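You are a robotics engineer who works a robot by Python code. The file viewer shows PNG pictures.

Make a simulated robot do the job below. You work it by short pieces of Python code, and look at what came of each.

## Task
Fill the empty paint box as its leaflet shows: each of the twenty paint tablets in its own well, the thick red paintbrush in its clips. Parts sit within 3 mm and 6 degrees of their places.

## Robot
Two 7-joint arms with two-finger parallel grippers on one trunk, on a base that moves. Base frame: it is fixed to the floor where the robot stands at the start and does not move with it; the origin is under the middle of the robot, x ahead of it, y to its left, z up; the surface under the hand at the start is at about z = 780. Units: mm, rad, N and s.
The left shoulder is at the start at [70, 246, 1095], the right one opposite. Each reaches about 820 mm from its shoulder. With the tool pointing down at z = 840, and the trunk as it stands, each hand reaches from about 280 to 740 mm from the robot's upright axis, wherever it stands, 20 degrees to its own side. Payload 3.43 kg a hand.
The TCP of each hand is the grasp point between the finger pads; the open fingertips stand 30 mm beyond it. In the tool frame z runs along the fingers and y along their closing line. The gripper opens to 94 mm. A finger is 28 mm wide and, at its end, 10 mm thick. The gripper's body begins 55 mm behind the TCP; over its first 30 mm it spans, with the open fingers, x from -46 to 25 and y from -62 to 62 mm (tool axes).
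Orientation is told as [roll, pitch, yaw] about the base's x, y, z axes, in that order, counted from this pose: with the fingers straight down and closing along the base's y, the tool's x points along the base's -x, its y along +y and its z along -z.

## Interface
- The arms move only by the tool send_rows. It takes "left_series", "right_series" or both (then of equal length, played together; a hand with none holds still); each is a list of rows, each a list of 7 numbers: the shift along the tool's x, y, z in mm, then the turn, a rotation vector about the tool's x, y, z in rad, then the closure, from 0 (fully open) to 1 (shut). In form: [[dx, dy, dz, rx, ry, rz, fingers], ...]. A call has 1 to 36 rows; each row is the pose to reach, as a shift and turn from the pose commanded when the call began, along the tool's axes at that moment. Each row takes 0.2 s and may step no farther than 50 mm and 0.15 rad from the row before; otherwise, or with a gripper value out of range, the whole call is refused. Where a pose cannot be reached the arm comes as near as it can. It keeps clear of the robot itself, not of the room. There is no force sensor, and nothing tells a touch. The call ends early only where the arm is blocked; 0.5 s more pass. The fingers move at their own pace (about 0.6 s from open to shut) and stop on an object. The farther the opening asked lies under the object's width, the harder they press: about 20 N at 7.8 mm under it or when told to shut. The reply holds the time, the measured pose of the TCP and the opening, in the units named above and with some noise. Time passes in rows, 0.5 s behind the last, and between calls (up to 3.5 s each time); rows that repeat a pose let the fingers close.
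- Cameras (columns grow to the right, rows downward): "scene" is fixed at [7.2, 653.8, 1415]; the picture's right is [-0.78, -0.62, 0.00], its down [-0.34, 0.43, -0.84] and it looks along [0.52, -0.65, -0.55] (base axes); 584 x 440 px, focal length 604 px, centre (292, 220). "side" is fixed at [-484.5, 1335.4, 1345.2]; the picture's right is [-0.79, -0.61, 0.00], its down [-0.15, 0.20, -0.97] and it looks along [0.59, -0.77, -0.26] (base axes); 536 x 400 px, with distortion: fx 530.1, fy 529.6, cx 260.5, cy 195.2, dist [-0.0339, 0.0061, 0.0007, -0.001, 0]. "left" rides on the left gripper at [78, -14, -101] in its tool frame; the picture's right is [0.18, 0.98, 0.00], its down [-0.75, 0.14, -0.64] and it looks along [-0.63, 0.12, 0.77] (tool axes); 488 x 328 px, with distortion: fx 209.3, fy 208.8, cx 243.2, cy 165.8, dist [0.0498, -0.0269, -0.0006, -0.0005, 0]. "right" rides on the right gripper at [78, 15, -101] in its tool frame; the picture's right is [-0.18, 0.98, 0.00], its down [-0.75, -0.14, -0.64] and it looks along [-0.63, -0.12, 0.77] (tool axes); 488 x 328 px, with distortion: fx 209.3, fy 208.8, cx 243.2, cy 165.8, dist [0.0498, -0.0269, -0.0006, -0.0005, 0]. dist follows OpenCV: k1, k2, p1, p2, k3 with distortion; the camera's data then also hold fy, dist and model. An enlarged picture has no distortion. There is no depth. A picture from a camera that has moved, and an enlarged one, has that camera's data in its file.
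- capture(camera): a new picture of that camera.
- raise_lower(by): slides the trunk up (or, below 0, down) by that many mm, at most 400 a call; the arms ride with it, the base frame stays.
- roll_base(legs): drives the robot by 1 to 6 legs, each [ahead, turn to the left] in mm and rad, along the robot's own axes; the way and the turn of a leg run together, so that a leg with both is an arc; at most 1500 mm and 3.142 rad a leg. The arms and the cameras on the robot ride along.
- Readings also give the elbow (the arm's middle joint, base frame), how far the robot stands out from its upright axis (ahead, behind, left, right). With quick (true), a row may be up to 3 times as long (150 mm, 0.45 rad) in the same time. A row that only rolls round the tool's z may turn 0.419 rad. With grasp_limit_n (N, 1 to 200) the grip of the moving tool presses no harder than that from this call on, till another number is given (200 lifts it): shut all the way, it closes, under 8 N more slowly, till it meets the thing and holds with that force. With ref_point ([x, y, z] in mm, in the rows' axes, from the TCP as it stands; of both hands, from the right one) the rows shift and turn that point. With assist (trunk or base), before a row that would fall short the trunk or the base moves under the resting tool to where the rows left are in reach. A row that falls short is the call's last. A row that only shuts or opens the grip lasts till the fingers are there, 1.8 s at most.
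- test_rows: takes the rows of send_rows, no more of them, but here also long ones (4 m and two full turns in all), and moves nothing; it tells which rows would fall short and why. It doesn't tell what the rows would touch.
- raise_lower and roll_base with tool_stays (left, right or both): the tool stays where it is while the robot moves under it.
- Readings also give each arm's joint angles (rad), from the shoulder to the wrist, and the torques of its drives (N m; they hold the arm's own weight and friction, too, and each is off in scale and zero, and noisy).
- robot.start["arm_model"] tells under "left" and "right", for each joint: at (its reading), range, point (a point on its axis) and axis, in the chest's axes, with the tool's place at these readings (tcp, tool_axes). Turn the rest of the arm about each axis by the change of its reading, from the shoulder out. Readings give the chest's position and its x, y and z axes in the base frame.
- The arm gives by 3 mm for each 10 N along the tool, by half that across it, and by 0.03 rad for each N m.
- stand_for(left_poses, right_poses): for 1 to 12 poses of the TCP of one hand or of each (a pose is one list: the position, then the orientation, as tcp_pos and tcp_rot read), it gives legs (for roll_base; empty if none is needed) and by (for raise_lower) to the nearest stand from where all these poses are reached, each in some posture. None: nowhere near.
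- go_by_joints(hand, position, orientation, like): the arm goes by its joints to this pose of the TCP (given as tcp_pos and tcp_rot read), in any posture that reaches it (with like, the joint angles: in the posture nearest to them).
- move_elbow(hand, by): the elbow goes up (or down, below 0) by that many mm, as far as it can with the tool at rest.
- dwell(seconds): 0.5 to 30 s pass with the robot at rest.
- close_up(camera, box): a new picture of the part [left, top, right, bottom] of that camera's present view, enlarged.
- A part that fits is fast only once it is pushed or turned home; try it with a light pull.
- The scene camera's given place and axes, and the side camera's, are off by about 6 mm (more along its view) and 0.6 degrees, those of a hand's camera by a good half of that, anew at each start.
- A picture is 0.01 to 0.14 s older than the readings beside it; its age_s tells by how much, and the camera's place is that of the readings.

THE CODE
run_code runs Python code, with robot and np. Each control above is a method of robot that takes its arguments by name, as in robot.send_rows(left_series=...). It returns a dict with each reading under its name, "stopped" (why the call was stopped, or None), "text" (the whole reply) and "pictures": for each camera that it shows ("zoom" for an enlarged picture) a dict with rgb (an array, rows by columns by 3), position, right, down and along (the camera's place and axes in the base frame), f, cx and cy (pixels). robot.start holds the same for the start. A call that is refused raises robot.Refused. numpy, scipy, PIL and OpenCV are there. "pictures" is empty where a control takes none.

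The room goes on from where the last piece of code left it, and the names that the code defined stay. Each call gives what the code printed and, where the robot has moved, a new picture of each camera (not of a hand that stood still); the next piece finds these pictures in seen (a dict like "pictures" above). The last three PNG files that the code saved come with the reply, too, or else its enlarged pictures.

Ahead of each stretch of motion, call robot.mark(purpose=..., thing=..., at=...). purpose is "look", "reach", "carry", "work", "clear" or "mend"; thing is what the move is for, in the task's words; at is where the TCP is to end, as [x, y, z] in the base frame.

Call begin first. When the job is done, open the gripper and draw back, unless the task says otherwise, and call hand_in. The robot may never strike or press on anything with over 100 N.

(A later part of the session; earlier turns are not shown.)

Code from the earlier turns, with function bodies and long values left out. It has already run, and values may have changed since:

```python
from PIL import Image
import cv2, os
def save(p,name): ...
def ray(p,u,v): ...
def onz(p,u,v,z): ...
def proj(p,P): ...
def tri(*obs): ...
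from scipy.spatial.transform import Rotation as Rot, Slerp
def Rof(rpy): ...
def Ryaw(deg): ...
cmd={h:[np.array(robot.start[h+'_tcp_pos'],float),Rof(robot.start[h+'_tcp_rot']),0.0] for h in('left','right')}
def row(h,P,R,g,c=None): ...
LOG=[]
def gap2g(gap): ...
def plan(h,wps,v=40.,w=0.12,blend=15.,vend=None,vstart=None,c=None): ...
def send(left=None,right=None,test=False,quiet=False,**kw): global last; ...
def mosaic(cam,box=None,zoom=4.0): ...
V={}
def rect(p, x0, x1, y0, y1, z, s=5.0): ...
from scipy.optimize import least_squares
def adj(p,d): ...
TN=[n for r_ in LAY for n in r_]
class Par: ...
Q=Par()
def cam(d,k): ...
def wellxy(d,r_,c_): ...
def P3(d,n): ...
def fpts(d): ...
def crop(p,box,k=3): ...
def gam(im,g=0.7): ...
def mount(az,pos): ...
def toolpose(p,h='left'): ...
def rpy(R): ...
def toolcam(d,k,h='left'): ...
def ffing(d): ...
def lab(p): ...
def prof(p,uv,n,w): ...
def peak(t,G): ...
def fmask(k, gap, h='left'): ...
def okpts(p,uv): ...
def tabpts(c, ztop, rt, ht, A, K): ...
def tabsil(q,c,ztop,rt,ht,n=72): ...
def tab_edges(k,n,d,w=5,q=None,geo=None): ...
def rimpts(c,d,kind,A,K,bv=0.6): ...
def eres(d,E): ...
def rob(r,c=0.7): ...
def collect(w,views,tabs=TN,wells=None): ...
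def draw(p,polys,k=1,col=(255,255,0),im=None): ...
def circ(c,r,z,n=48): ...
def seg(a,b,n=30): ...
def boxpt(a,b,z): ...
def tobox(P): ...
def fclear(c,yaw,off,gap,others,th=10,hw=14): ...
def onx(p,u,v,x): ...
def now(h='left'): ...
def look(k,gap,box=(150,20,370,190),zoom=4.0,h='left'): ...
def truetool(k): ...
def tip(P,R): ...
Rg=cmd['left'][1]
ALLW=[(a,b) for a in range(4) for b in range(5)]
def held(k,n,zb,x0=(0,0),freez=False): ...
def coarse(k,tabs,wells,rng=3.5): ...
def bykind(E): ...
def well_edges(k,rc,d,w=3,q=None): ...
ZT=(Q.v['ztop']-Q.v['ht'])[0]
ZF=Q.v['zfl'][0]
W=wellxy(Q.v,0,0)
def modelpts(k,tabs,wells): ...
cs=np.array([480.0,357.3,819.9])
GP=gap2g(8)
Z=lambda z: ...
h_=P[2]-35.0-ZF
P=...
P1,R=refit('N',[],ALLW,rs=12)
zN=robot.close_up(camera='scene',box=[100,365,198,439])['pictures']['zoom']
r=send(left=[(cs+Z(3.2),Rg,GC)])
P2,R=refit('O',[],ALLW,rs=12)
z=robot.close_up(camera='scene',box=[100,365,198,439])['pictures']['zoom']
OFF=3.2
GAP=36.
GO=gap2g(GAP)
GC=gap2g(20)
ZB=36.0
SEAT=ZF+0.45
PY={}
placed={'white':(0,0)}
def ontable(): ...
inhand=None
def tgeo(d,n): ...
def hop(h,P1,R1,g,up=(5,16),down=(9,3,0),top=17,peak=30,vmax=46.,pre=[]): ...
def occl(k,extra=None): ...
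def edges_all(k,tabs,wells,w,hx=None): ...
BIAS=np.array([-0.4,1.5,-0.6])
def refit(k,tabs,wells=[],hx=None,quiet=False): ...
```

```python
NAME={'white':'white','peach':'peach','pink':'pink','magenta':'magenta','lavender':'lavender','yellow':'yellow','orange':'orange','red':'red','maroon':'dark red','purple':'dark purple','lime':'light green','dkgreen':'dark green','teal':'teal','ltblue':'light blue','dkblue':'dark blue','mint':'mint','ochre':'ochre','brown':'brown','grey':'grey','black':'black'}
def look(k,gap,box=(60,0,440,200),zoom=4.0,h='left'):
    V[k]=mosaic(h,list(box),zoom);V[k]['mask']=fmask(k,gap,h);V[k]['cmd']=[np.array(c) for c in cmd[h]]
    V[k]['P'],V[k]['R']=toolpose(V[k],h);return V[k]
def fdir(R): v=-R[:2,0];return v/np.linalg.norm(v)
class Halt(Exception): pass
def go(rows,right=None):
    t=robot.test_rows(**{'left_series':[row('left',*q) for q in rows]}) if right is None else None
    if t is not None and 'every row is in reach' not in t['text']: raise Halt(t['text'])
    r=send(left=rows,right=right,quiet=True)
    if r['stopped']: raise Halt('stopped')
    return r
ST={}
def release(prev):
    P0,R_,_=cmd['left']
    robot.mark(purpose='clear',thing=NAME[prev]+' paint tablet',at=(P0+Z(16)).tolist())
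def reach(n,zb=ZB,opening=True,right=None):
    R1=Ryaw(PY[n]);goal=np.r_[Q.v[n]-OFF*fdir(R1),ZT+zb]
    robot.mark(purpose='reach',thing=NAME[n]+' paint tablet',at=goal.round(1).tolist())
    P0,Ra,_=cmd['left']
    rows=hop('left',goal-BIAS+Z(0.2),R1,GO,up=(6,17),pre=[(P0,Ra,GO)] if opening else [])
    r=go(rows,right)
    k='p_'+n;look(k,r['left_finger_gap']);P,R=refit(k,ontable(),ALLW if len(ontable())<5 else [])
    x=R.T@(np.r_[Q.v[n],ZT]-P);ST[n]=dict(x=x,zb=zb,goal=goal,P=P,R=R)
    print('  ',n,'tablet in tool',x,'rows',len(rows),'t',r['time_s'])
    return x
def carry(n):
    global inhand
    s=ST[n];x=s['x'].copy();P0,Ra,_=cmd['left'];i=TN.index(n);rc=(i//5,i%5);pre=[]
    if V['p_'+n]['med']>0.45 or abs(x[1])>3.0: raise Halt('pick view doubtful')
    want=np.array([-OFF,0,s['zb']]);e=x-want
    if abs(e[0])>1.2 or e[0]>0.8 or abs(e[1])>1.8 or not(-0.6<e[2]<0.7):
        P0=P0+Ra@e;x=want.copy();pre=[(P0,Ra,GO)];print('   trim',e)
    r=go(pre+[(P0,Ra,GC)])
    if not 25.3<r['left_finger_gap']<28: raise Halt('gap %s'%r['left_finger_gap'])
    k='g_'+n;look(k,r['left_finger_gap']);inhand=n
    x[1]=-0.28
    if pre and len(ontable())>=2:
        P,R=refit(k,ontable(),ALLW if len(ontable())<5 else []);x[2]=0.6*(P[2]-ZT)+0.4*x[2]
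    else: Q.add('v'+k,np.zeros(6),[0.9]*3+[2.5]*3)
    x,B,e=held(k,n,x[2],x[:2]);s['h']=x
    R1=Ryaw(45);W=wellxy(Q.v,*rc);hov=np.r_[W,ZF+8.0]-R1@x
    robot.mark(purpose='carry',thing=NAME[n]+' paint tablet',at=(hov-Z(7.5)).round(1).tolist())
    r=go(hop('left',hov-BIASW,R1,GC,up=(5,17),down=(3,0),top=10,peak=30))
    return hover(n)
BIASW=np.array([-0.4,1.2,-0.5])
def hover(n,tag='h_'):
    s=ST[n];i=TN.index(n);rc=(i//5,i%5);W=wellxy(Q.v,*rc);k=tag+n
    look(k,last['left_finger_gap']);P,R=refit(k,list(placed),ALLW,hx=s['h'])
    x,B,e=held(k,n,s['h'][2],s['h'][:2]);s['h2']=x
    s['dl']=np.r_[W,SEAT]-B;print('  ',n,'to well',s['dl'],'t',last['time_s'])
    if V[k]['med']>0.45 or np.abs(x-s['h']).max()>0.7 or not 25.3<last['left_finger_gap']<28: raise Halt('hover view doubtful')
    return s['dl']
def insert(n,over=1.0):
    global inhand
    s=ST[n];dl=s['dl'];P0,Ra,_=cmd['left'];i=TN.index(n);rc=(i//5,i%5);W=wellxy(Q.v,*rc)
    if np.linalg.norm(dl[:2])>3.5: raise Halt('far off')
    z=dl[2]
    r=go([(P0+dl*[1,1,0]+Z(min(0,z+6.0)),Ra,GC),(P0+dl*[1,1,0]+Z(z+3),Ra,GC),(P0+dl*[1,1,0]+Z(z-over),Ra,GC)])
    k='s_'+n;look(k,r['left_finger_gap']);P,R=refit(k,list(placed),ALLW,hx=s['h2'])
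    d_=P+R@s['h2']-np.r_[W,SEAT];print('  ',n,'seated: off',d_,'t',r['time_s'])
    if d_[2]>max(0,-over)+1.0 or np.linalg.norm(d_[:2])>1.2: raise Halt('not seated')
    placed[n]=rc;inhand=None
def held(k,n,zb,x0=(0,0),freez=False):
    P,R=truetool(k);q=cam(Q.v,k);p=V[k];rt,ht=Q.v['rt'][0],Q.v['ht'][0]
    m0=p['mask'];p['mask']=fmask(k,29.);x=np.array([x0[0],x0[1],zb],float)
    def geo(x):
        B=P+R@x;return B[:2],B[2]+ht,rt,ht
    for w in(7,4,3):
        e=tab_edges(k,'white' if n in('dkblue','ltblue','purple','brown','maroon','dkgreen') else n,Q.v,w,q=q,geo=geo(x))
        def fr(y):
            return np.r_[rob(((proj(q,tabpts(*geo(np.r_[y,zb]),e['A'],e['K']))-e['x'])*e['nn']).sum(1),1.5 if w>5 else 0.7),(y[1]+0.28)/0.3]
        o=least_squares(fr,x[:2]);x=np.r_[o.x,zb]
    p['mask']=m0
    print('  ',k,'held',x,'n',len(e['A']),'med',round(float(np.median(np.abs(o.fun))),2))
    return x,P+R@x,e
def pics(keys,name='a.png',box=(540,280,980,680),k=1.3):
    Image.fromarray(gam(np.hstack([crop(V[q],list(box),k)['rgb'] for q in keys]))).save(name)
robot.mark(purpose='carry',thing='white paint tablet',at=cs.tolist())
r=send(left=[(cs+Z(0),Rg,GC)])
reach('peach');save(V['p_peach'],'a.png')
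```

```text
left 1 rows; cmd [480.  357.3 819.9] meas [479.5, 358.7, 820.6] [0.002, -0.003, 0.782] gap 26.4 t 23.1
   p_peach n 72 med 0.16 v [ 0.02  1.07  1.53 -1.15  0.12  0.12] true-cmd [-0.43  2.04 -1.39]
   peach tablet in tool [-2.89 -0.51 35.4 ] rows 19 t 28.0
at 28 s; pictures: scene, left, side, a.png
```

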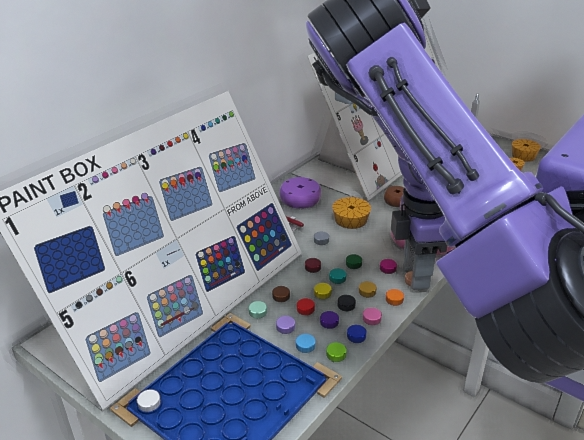

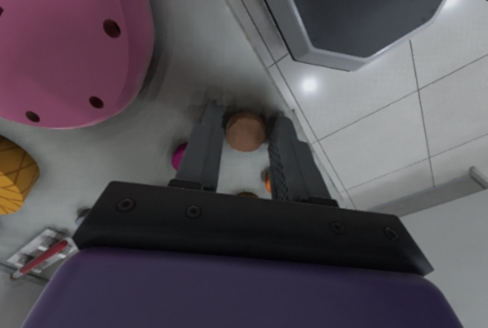

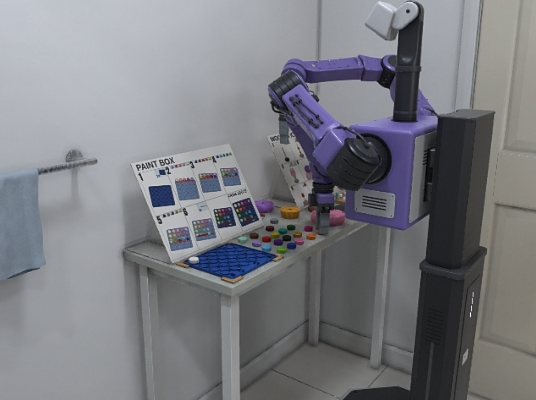

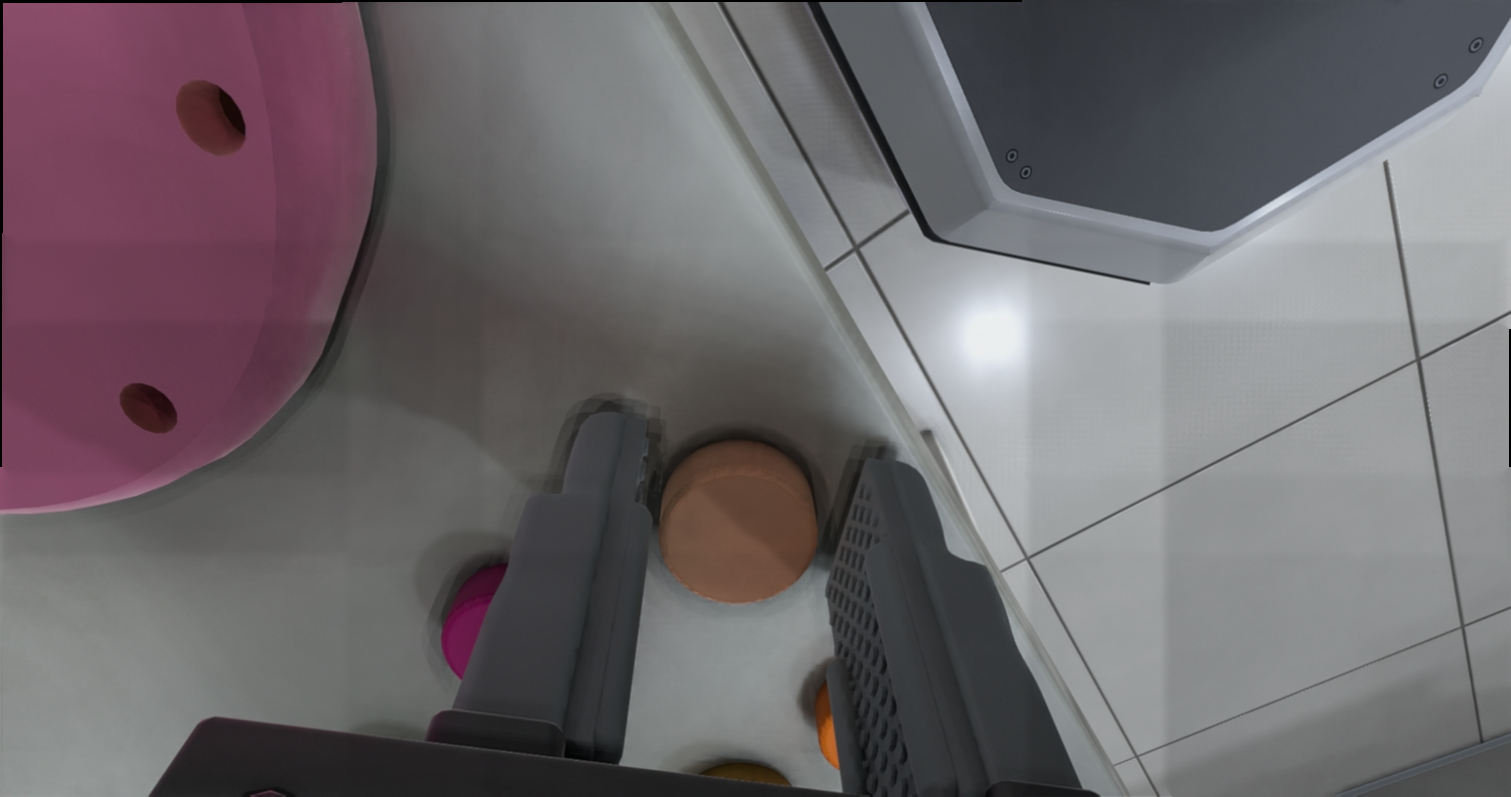

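```python
def carry(n):
    global inhand
    s=ST[n];x=s['x'].copy();P0,Ra,_=cmd['left'];i=TN.index(n);rc=(i//5,i%5);pre=[]
    if V['p_'+n]['med']>0.45 or abs(x[1])>3.3: raise Halt('pick view doubtful')
    want=np.array([-OFF,0,s['zb']]);e=x-want
    if e[0]<-2.0 or e[0]>1.0 or abs(e[1])>2.2 or not(-1.0<e[2]<1.0):
        P0=P0+Ra@e;x=want.copy();pre=[(P0,Ra,GO)];print('   trim',e)
    r=go(pre+[(P0,Ra,GC)])
    if not 25.3<r['left_finger_gap']<28: raise Halt('gap %s'%r['left_finger_gap'])
    k='g_'+n;look(k,r['left_finger_gap'],box=(180,80,302,162));inhand=n
    x[1]=-0.28
    Q.add('v'+k,np.zeros(6),[0.9]*3+[2.5]*3)
    x,B,e=held(k,n,x[2],x[:2]);s['h']=x
    R1=Ryaw(45);W=wellxy(Q.v,*rc);hov=np.r_[W,ZF+8.0]-R1@x
    robot.mark(purpose='carry',thing=NAME[n]+' paint tablet',at=(hov-Z(7.5)).round(1).tolist())
    r=go(hop('left',hov-BIASW,R1,GC,up=(5,17),down=(3,0),top=10,peak=30))
    return hover(n)
carry('peach');save(V['h_peach'],'a.png')
```

```text
g_peach held [-3.06 -0.35 35.4 ] n 45 med 0.13
   h_peach n 346 med 0.2 v [-0.23 -0.57  0.11 -2.46 -0.32  0.44] true-cmd [-1.76 -0.37 -0.55]
   h_peach held [-3.12 -0.13 35.4 ] n 43 med 0.61
   peach to well [ 1.59  1.34 -7.49] t 32.5
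at 32 s; pictures: scene, left, side, a.png
```

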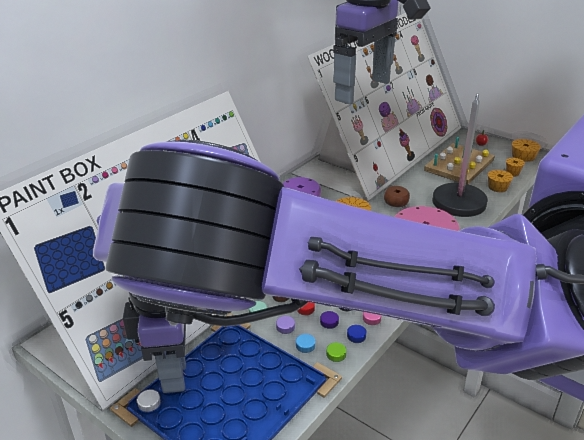

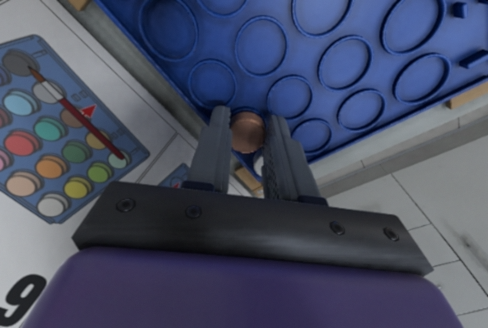

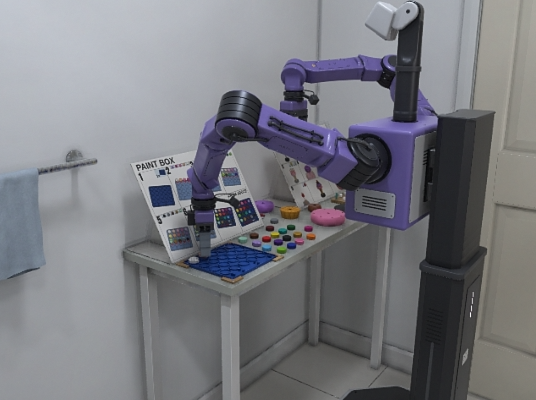

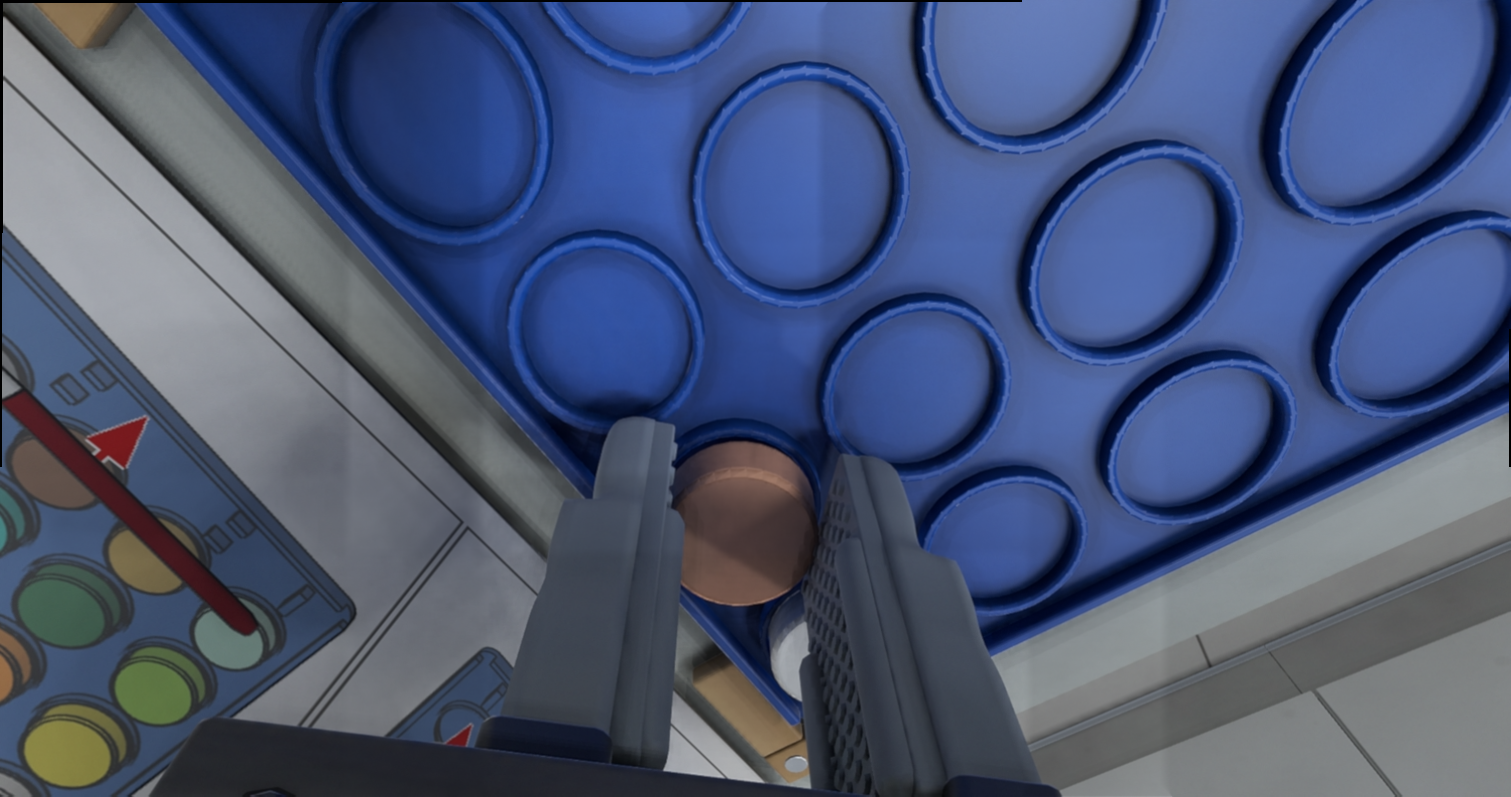

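```python
print(last['left_joint angles'],last['left_elbow'],last['chest position'])
hover('peach','h2_');insert('peach');pics(['h2_peach','s_peach'])
```

```text
[2.311, 0.834, 0.391, 1.869, -0.908, -1.084, 1.693] [237.6, 454.6, 1210.9] [0.4, -0.2, 1095.2]
   h2_peach n 351 med 0.19 v [-0.23 -0.57  0.11 -2.5  -0.34  0.4 ] true-cmd [-1.76 -0.37 -0.55]
   h2_peach held [-3.11 -0.15 35.4 ] n 43 med 0.57
   peach to well [ 1.59  1.36 -7.49] t 32.5
   s_peach n 334 med 0.18 v [ 2.13 -0.75 -2.41 -1.11  0.24  1.13] true-cmd [-1.67 -0.48  0.63]
   peach seated: off [ 0.16 -0.13  0.18] t 33.5
at 34 s; pictures: scene, left, side, a.png
```

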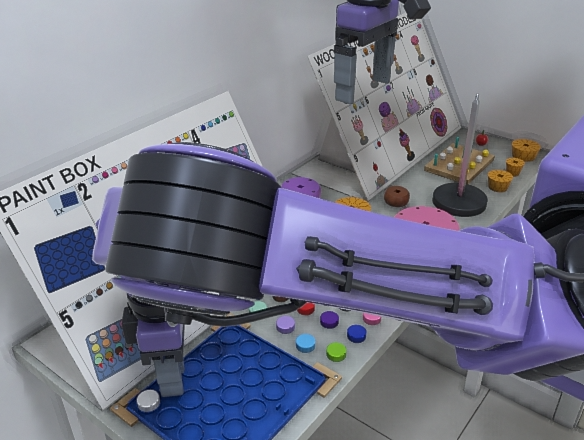

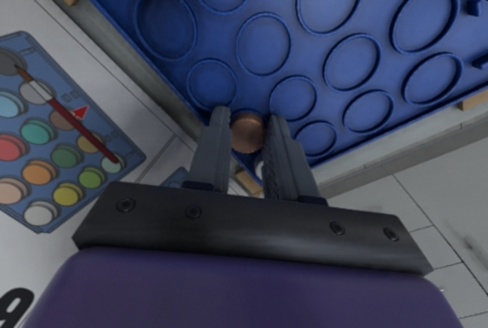

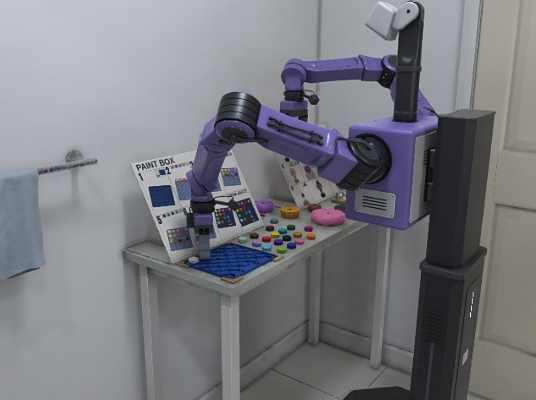

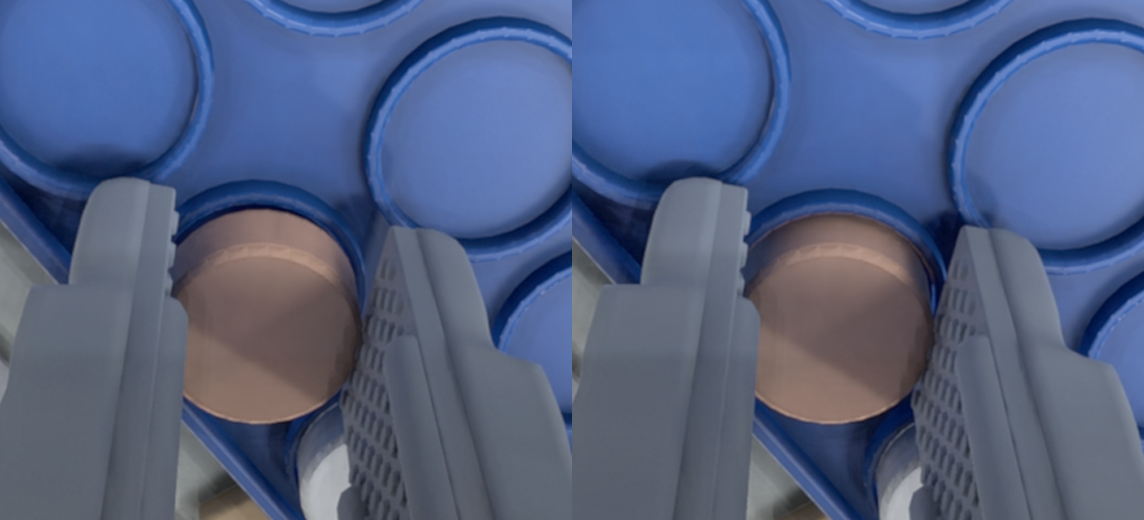

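```python
BIAS=np.array([-0.7,1.2,-0.9]);BIASW=np.array([-1.0,0.4,-0.5])
def do(n,**kw):
    print(n);reach(n,**kw);carry(n);insert(n);print('   elbow',last['left_elbow'])
for n in('pink','magenta'): do(n)
pics(['p_pink','s_pink','p_magenta','s_magenta'],k=1.0)
```

```text
pink
   p_pink n 262 med 0.22 v [-0.47 -0.18  0.43 -3.12  0.58 -1.48] true-cmd [-0.53  1.7  -0.94]
   pink tablet in tool [-2.77 -0.34 36.15] rows 15 t 37.3
   g_pink held [-2.78 -0.29 36.15] n 45 med 0.28
   h_pink n 451 med 0.17 v [-0.39 -1.29 -1.22 -1.65 -0.87  0.23] true-cmd [-0.65  0.88 -0.75]
   h_pink held [-2.64 -0.3  36.15] n 42 med 0.39
   pink to well [-0.13 -0.4  -7.29] t 40.9
   s_pink n 421 med 0.19 v [-0.1  -0.93 -1.04 -1.26 -1.96  1.46] true-cmd [-0.93  0.25  0.15]
   pink seated: off [-0.28 -0.61 -0.1 ] t 41.7
   elbow [257.9, 432.8, 1208.5]
magenta
   p_magenta n 132 med 0.14 v [ 0.65 -0.69  0.38  0.22  1.89  0.72] true-cmd [-0.22  1.56 -0.19]
   magenta tablet in tool [-2.69 -0.04 36.91] rows 17 t 45.9
   g_magenta held [-2.54 -0.28 36.91] n 45 med 0.27
   h_magenta n 502 med 0.16 v [ 0.26 -1.55 -0.17 -2.53  0.17  1.16] true-cmd [-1.34  0.57 -0.11]
   h_magenta held [-2.4  -0.27 36.91] n 44 med 0.37
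   magenta to well [ 0.52 -0.11 -7.93] t 49.9
   s_magenta n 456 med 0.18 v [ 0.42 -0.48 -0.93  0.01 -0.3   1.02] true-cmd [-1.45  0.81  0.55]
   magenta seated: off [-0.08  0.25 -0.34] t 50.8
   elbow [273.4, 409.9, 1214.9]
at 51 s; pictures: scene, left, side, a.png
```

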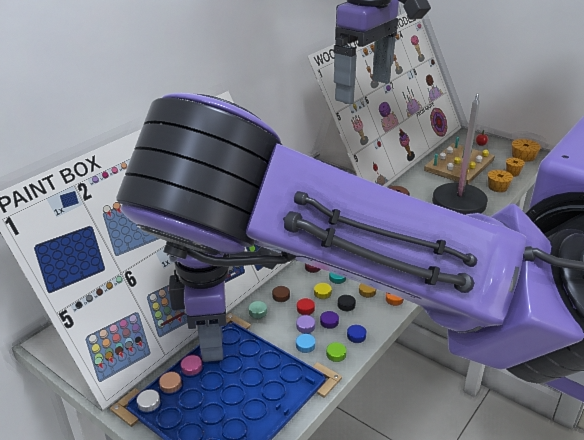

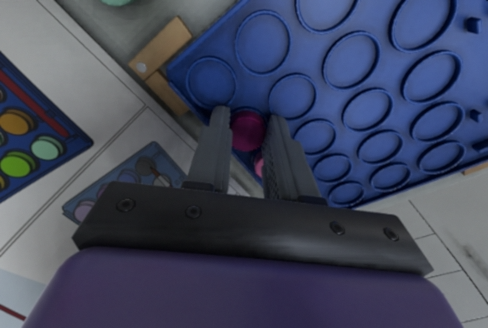

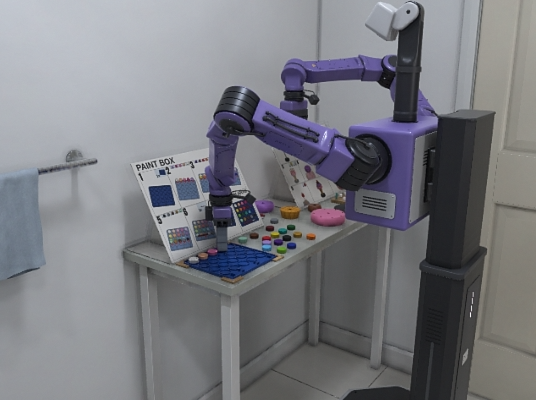

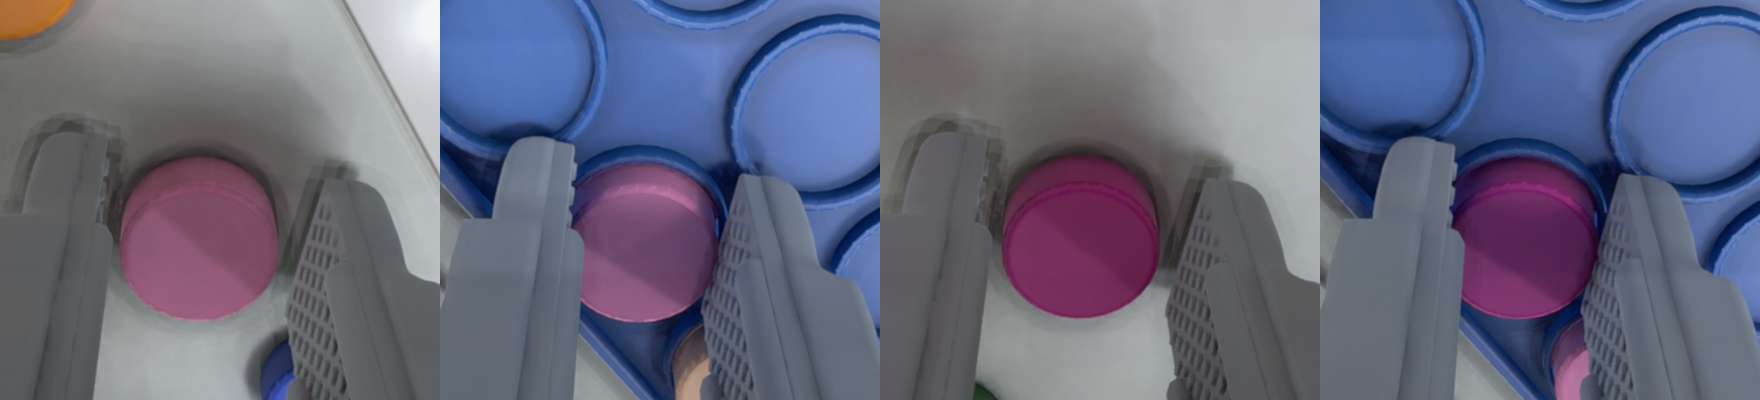

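```python
BIAS=np.array([-0.4,1.6,-0.7])
for n in('lavender','yellow','orange'): do(n)
pics(['p_lavender','s_lavender','p_yellow','s_yellow'],k=1.0)
```

```text
lavender
   p_lavender n 369 med 0.32 v [ 1.37  0.24 -0.28  0.68  0.77  0.09] true-cmd [-0.05  1.37  4.03]
   lavender tablet in tool [-3.28  0.42 40.92] rows 11 t 53.6
   trim [-0.08  0.42  4.92]
Traceback (most recent call last):
  File "code38", line 3, in <module>
    for n in('lavender','yellow','orange'): do(n)
                                            ~~^^^
  File "code37", line 4, in do
    print(n);reach(n,**kw);carry(n);insert(n);print('   elbow',last['left_elbow'])
                           ~~~~~^^^
  File "code35", line 10, in carry
    if not 25.3<r['left_finger_gap']<28: raise Halt('gap %s'%r['left_finger_gap'])
                                         ^^^^^^^^^^^^^^^^^^^^^^^^^^^^^^^^^^^^^^^^^
Halt: gap 20.6
at 54 s; pictures: scene, left, side, 473_zoom.png, 474_zoom.png, 475_zoom.png
```

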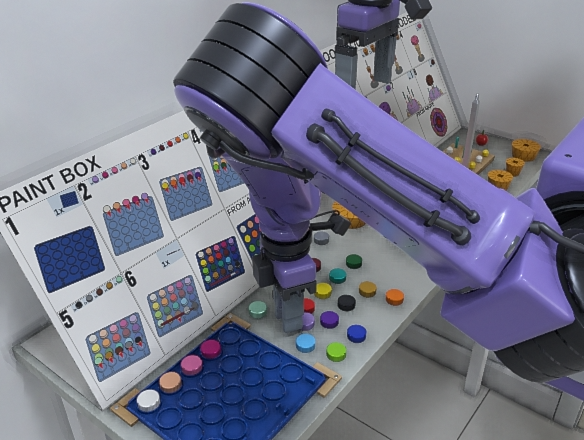

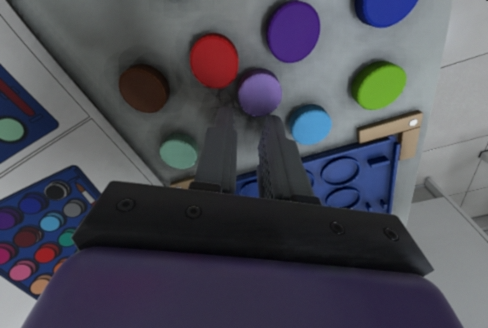

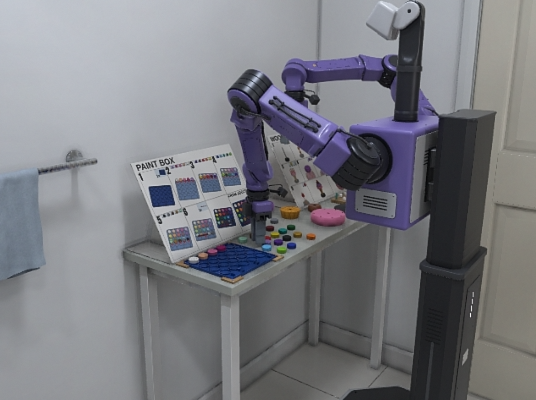

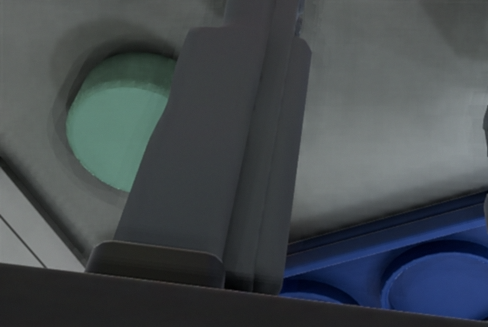

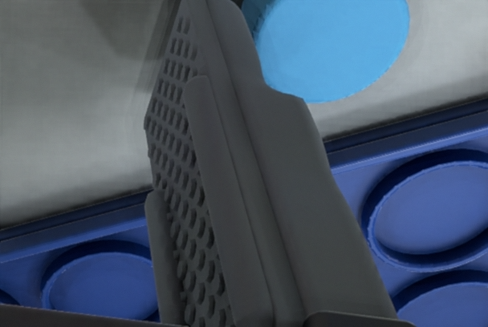

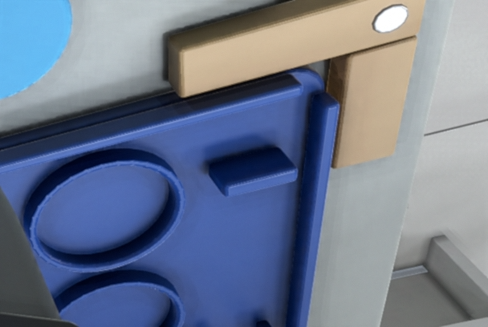

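```python
for l in LOG[-3:]: print(l[0]['left_tcp_pos'],l[0]['left_tcp_rot'],l[1]['left'][0],l[0]['left_finger_gap'],l[0]['left_joint torques'],l[0]['left_joint angles'])
save(V['p_lavender'],'a.png')
look('X1',20.6);save(V['X1'],'b.png');print(V['X1']['P'],rpy(V['X1']['R']),cmd['left'][0])
z=mosaic('scene',[225,230,400,380],5.0);save(z,'c.png')
```

```text
[477.9, 244.2, 821.8] [0.002, 0.0, 0.782] [479.55 242.83 820.68] 26.8 [13.41, -3.47, 4.83, -1.91, -0.24, 0.11, 0.03] [2.222, 0.663, 0.501, 1.881, -0.899, -1.026, 1.852]
[429.3, 135.1, 821.0] [-0.001, 0.001, 1.043] [430.02 135.17 817.54] 35.6 [9.26, -1.88, 3.44, -1.26, -0.09, 0.27, -0.01] [2.253, 0.358, 0.559, 2.011, -0.873, -0.855, 2.365]
[428.3, 135.4, 821.9] [0.008, 0.008, 1.039] [429.69 135.45 812.61] 20.6 [5.63, -1.95, 1.97, -1.03, -0.33, 0.88, 0.03] [2.248, 0.36, 0.559, 2.007, -0.862, -0.86, 2.353]
[428.61 136.13 819.9 ] [0.01 0.01 1.04] [429.69 135.45 812.61]
at 54 s; pictures: a.png, b.png, c.png
```

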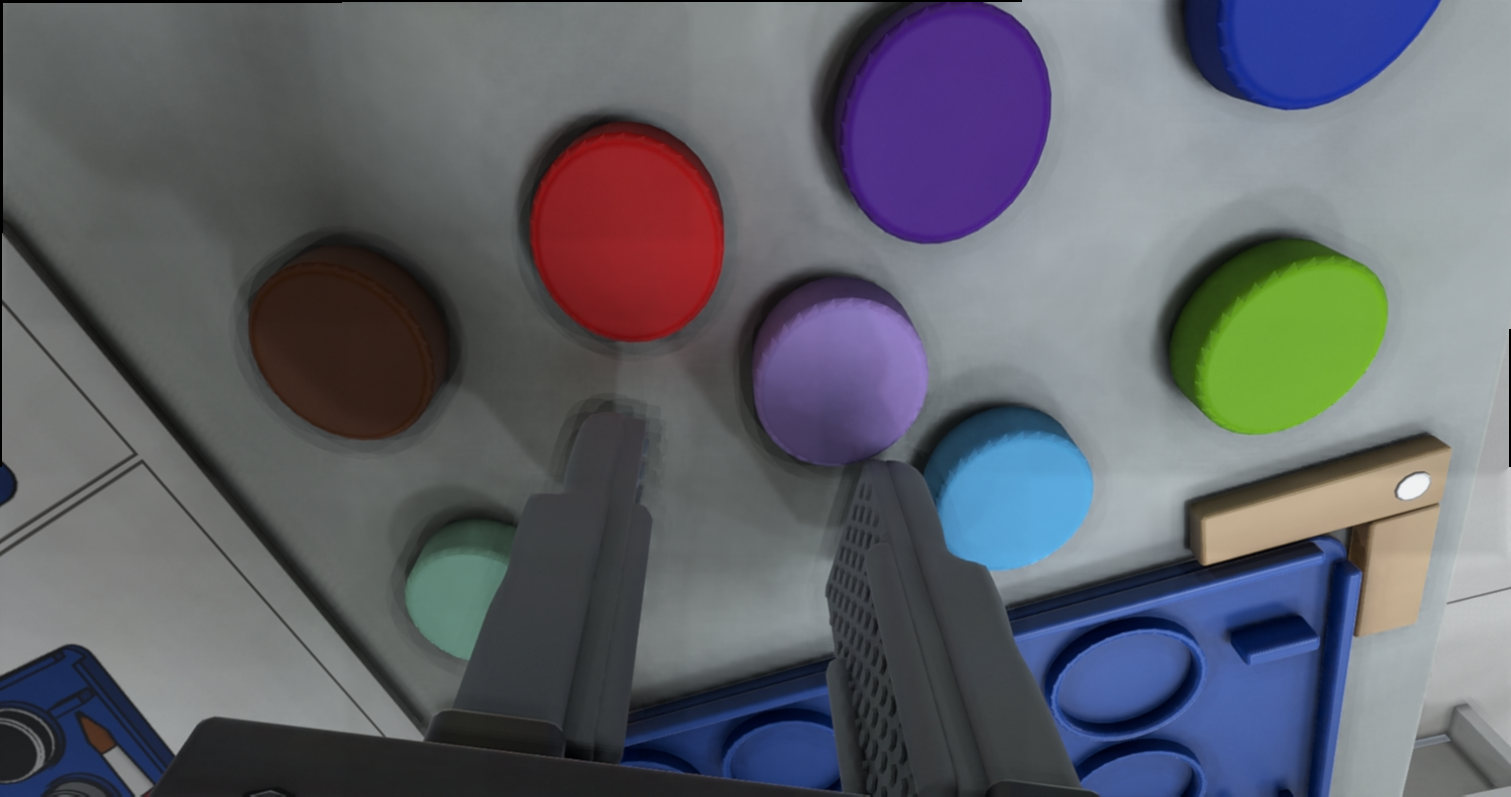

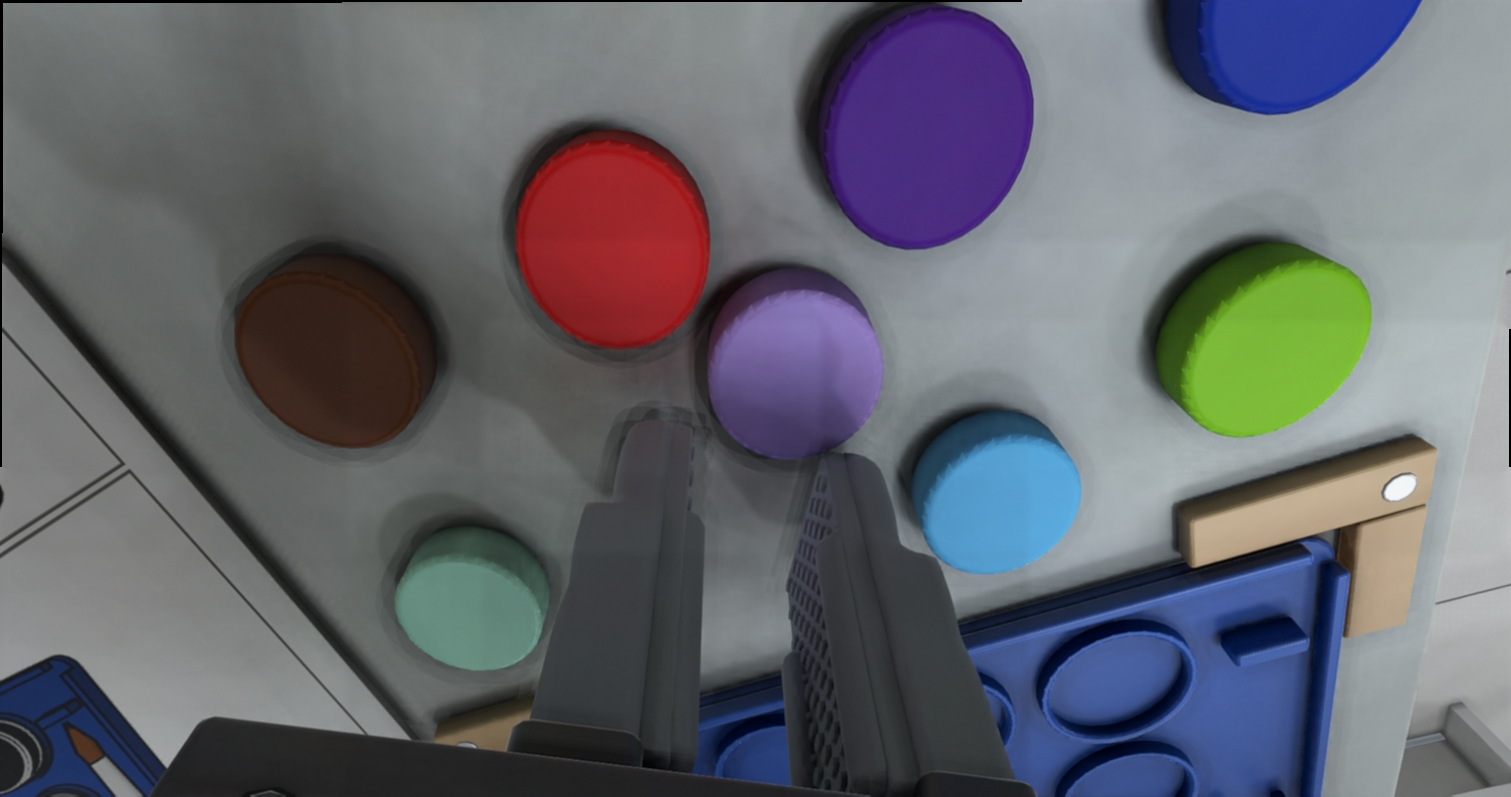

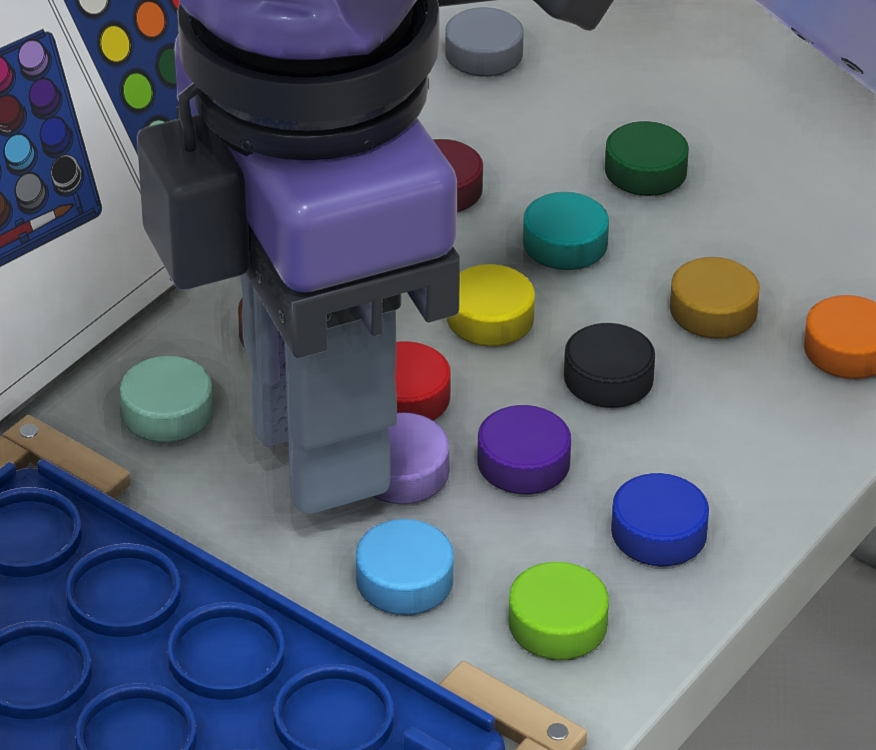

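```python
fs=sorted(os.listdir('.'));print([f for f in fs if 'zoom' not in f][-30:])
sc=[f for f in fs if 'scene' in f]
ims=[cv2.resize(np.array(Image.open(f).convert('RGB'))[260:380,220:420],None,fx=3,fy=3,interpolation=cv2.INTER_CUBIC) for f in sc[-4:]]
Image.fromarray(np.vstack([np.hstack(ims[:2]),np.hstack(ims[2:])])).save('a.png');print(sc[-4:])
Image.fromarray(np.vstack([V[k]['rgb'][:790,:1500] for k in('p_pink','p_magenta')])).save('b.png')
for l in LOG[-16:]: print(l[0]['time_s'],l[0]['left_tcp_pos'],l[0]['chest position'],l[0]['left_elbow'],l[0]['left_joint angles'])
```

```text
['.link', '.mark', '.new', '.shown', 'a.png', 'b.png', 'c.png', 'now.json', 'pics', 'printed.txt']
Traceback (most recent call last):
  File "code40", line 5, in <module>
    Image.fromarray(np.vstack([np.hstack(ims[:2]),np.hstack(ims[2:])])).save('a.png');print(sc[-4:])
                               ~~~~~~~~~^^^^^^^^^
ValueError: need at least one array to concatenate
at 54 s; pictures: none, as the robot has not moved
```

```python
fs=sorted(os.listdir('pics'));sc=[f for f in fs if 'scene' in f and f.endswith('.png')];print(sc[-6:])
if len(sc)>=4:
    ims=[cv2.resize(np.array(Image.open('pics/'+f).convert('RGB'))[260:380,220:420],None,fx=3,fy=3,interpolation=cv2.INTER_CUBIC) for f in sc[-4:]]
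    Image.fromarray(np.vstack([np.hstack(ims[:2]),np.hstack(ims[2:])])).save('a.png')
Image.fromarray(np.vstack([V[k]['rgb'][:790,:1500] for k in('p_pink','p_magenta')])).save('b.png')
for l in LOG[-16:]: print(l[0]['time_s'],l[0]['left_tcp_pos'],l[0]['chest position'],l[0]['left_elbow'],l[0]['left_joint angles'])
```

```text
['309_scene.png', '325_scene.png', '343_scene.png', '370_scene.png', '461_scene.png', '478_scene.png']
22.7 [479.5, 356.6, 823.1] [0.2, -0.2, 1095.0] [256.1, 398.0, 1261.3] [2.419, 0.555, 0.045, 1.817, -0.546, -0.789, 1.26]
23.1 [479.5, 358.7, 820.6] [0.0, -0.3, 1095.1] [255.6, 402.0, 1260.4] [2.412, 0.555, 0.045, 1.815, -0.548, -0.784, 1.258]
28.0 [329.8, -73.7, 815.1] [0.3, -0.4, 1095.5] [304.4, 163.5, 1242.5] [2.197, -0.208, 0.897, 1.864, -0.747, -0.859, 2.58]
28.9 [329.3, -73.2, 815.0] [0.2, -0.4, 1095.5] [304.0, 163.2, 1243.7] [2.199, -0.208, 0.895, 1.868, -0.749, -0.855, 2.58]
32.5 [475.9, 317.3, 827.5] [0.4, -0.2, 1095.2] [237.6, 454.6, 1210.9] [2.311, 0.834, 0.391, 1.869, -0.908, -1.084, 1.693]
33.5 [478.5, 319.5, 819.6] [-0.2, -0.4, 1095.3] [243.0, 451.4, 1208.7] [2.286, 0.827, 0.393, 1.852, -0.915, -1.063, 1.681]
37.3 [336.2, 43.1, 817.1] [0.4, -0.7, 1095.5] [305.2, 256.2, 1267.4] [2.274, 0.098, 0.733, 2.168, -0.967, -0.757, 2.525]
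37.9 [336.3, 43.0, 817.1] [0.3, -0.8, 1095.5] [305.2, 256.2, 1267.4] [2.274, 0.098, 0.733, 2.166, -0.967, -0.757, 2.525]
40.9 [478.5, 282.4, 827.7] [1.3, 0.1, 1094.1] [251.4, 435.1, 1212.5] [2.271, 0.763, 0.456, 1.881, -0.901, -1.073, 1.775]
41.7 [478.2, 279.7, 819.3] [1.2, 0.0, 1094.2] [257.9, 432.8, 1208.5] [2.251, 0.752, 0.454, 1.876, -0.913, -1.051, 1.777]
45.9 [379.5, -78.0, 817.2] [0.3, 0.6, 1095.1] [317.7, 170.2, 1228.1] [2.126, -0.188, 0.862, 1.705, -0.682, -0.942, 2.45]
46.7 [379.9, -78.0, 816.9] [0.4, 0.6, 1095.1] [320.8, 167.6, 1223.9] [2.124, -0.188, 0.86, 1.703, -0.682, -0.942, 2.449]
49.9 [477.4, 241.9, 828.8] [-0.7, 1.1, 1093.0] [273.3, 413.5, 1219.6] [2.243, 0.67, 0.506, 1.89, -0.885, -1.049, 1.857]
50.8 [477.9, 244.2, 821.8] [-1.1, 0.8, 1093.1] [273.4, 409.9, 1214.9] [2.222, 0.663, 0.501, 1.881, -0.899, -1.026, 1.852]
53.6 [429.3, 135.1, 821.0] [-1.4, -0.9, 1094.3] [300.3, 331.4, 1249.1] [2.253, 0.358, 0.559, 2.011, -0.873, -0.855, 2.365]
54.3 [428.3, 135.4, 821.9] [-1.9, -0.6, 1095.4] [300.1, 336.8, 1249.3] [2.248, 0.36, 0.559, 2.007, -0.862, -0.86, 2.353]
at 54 s; pictures: a.png, b.png
```

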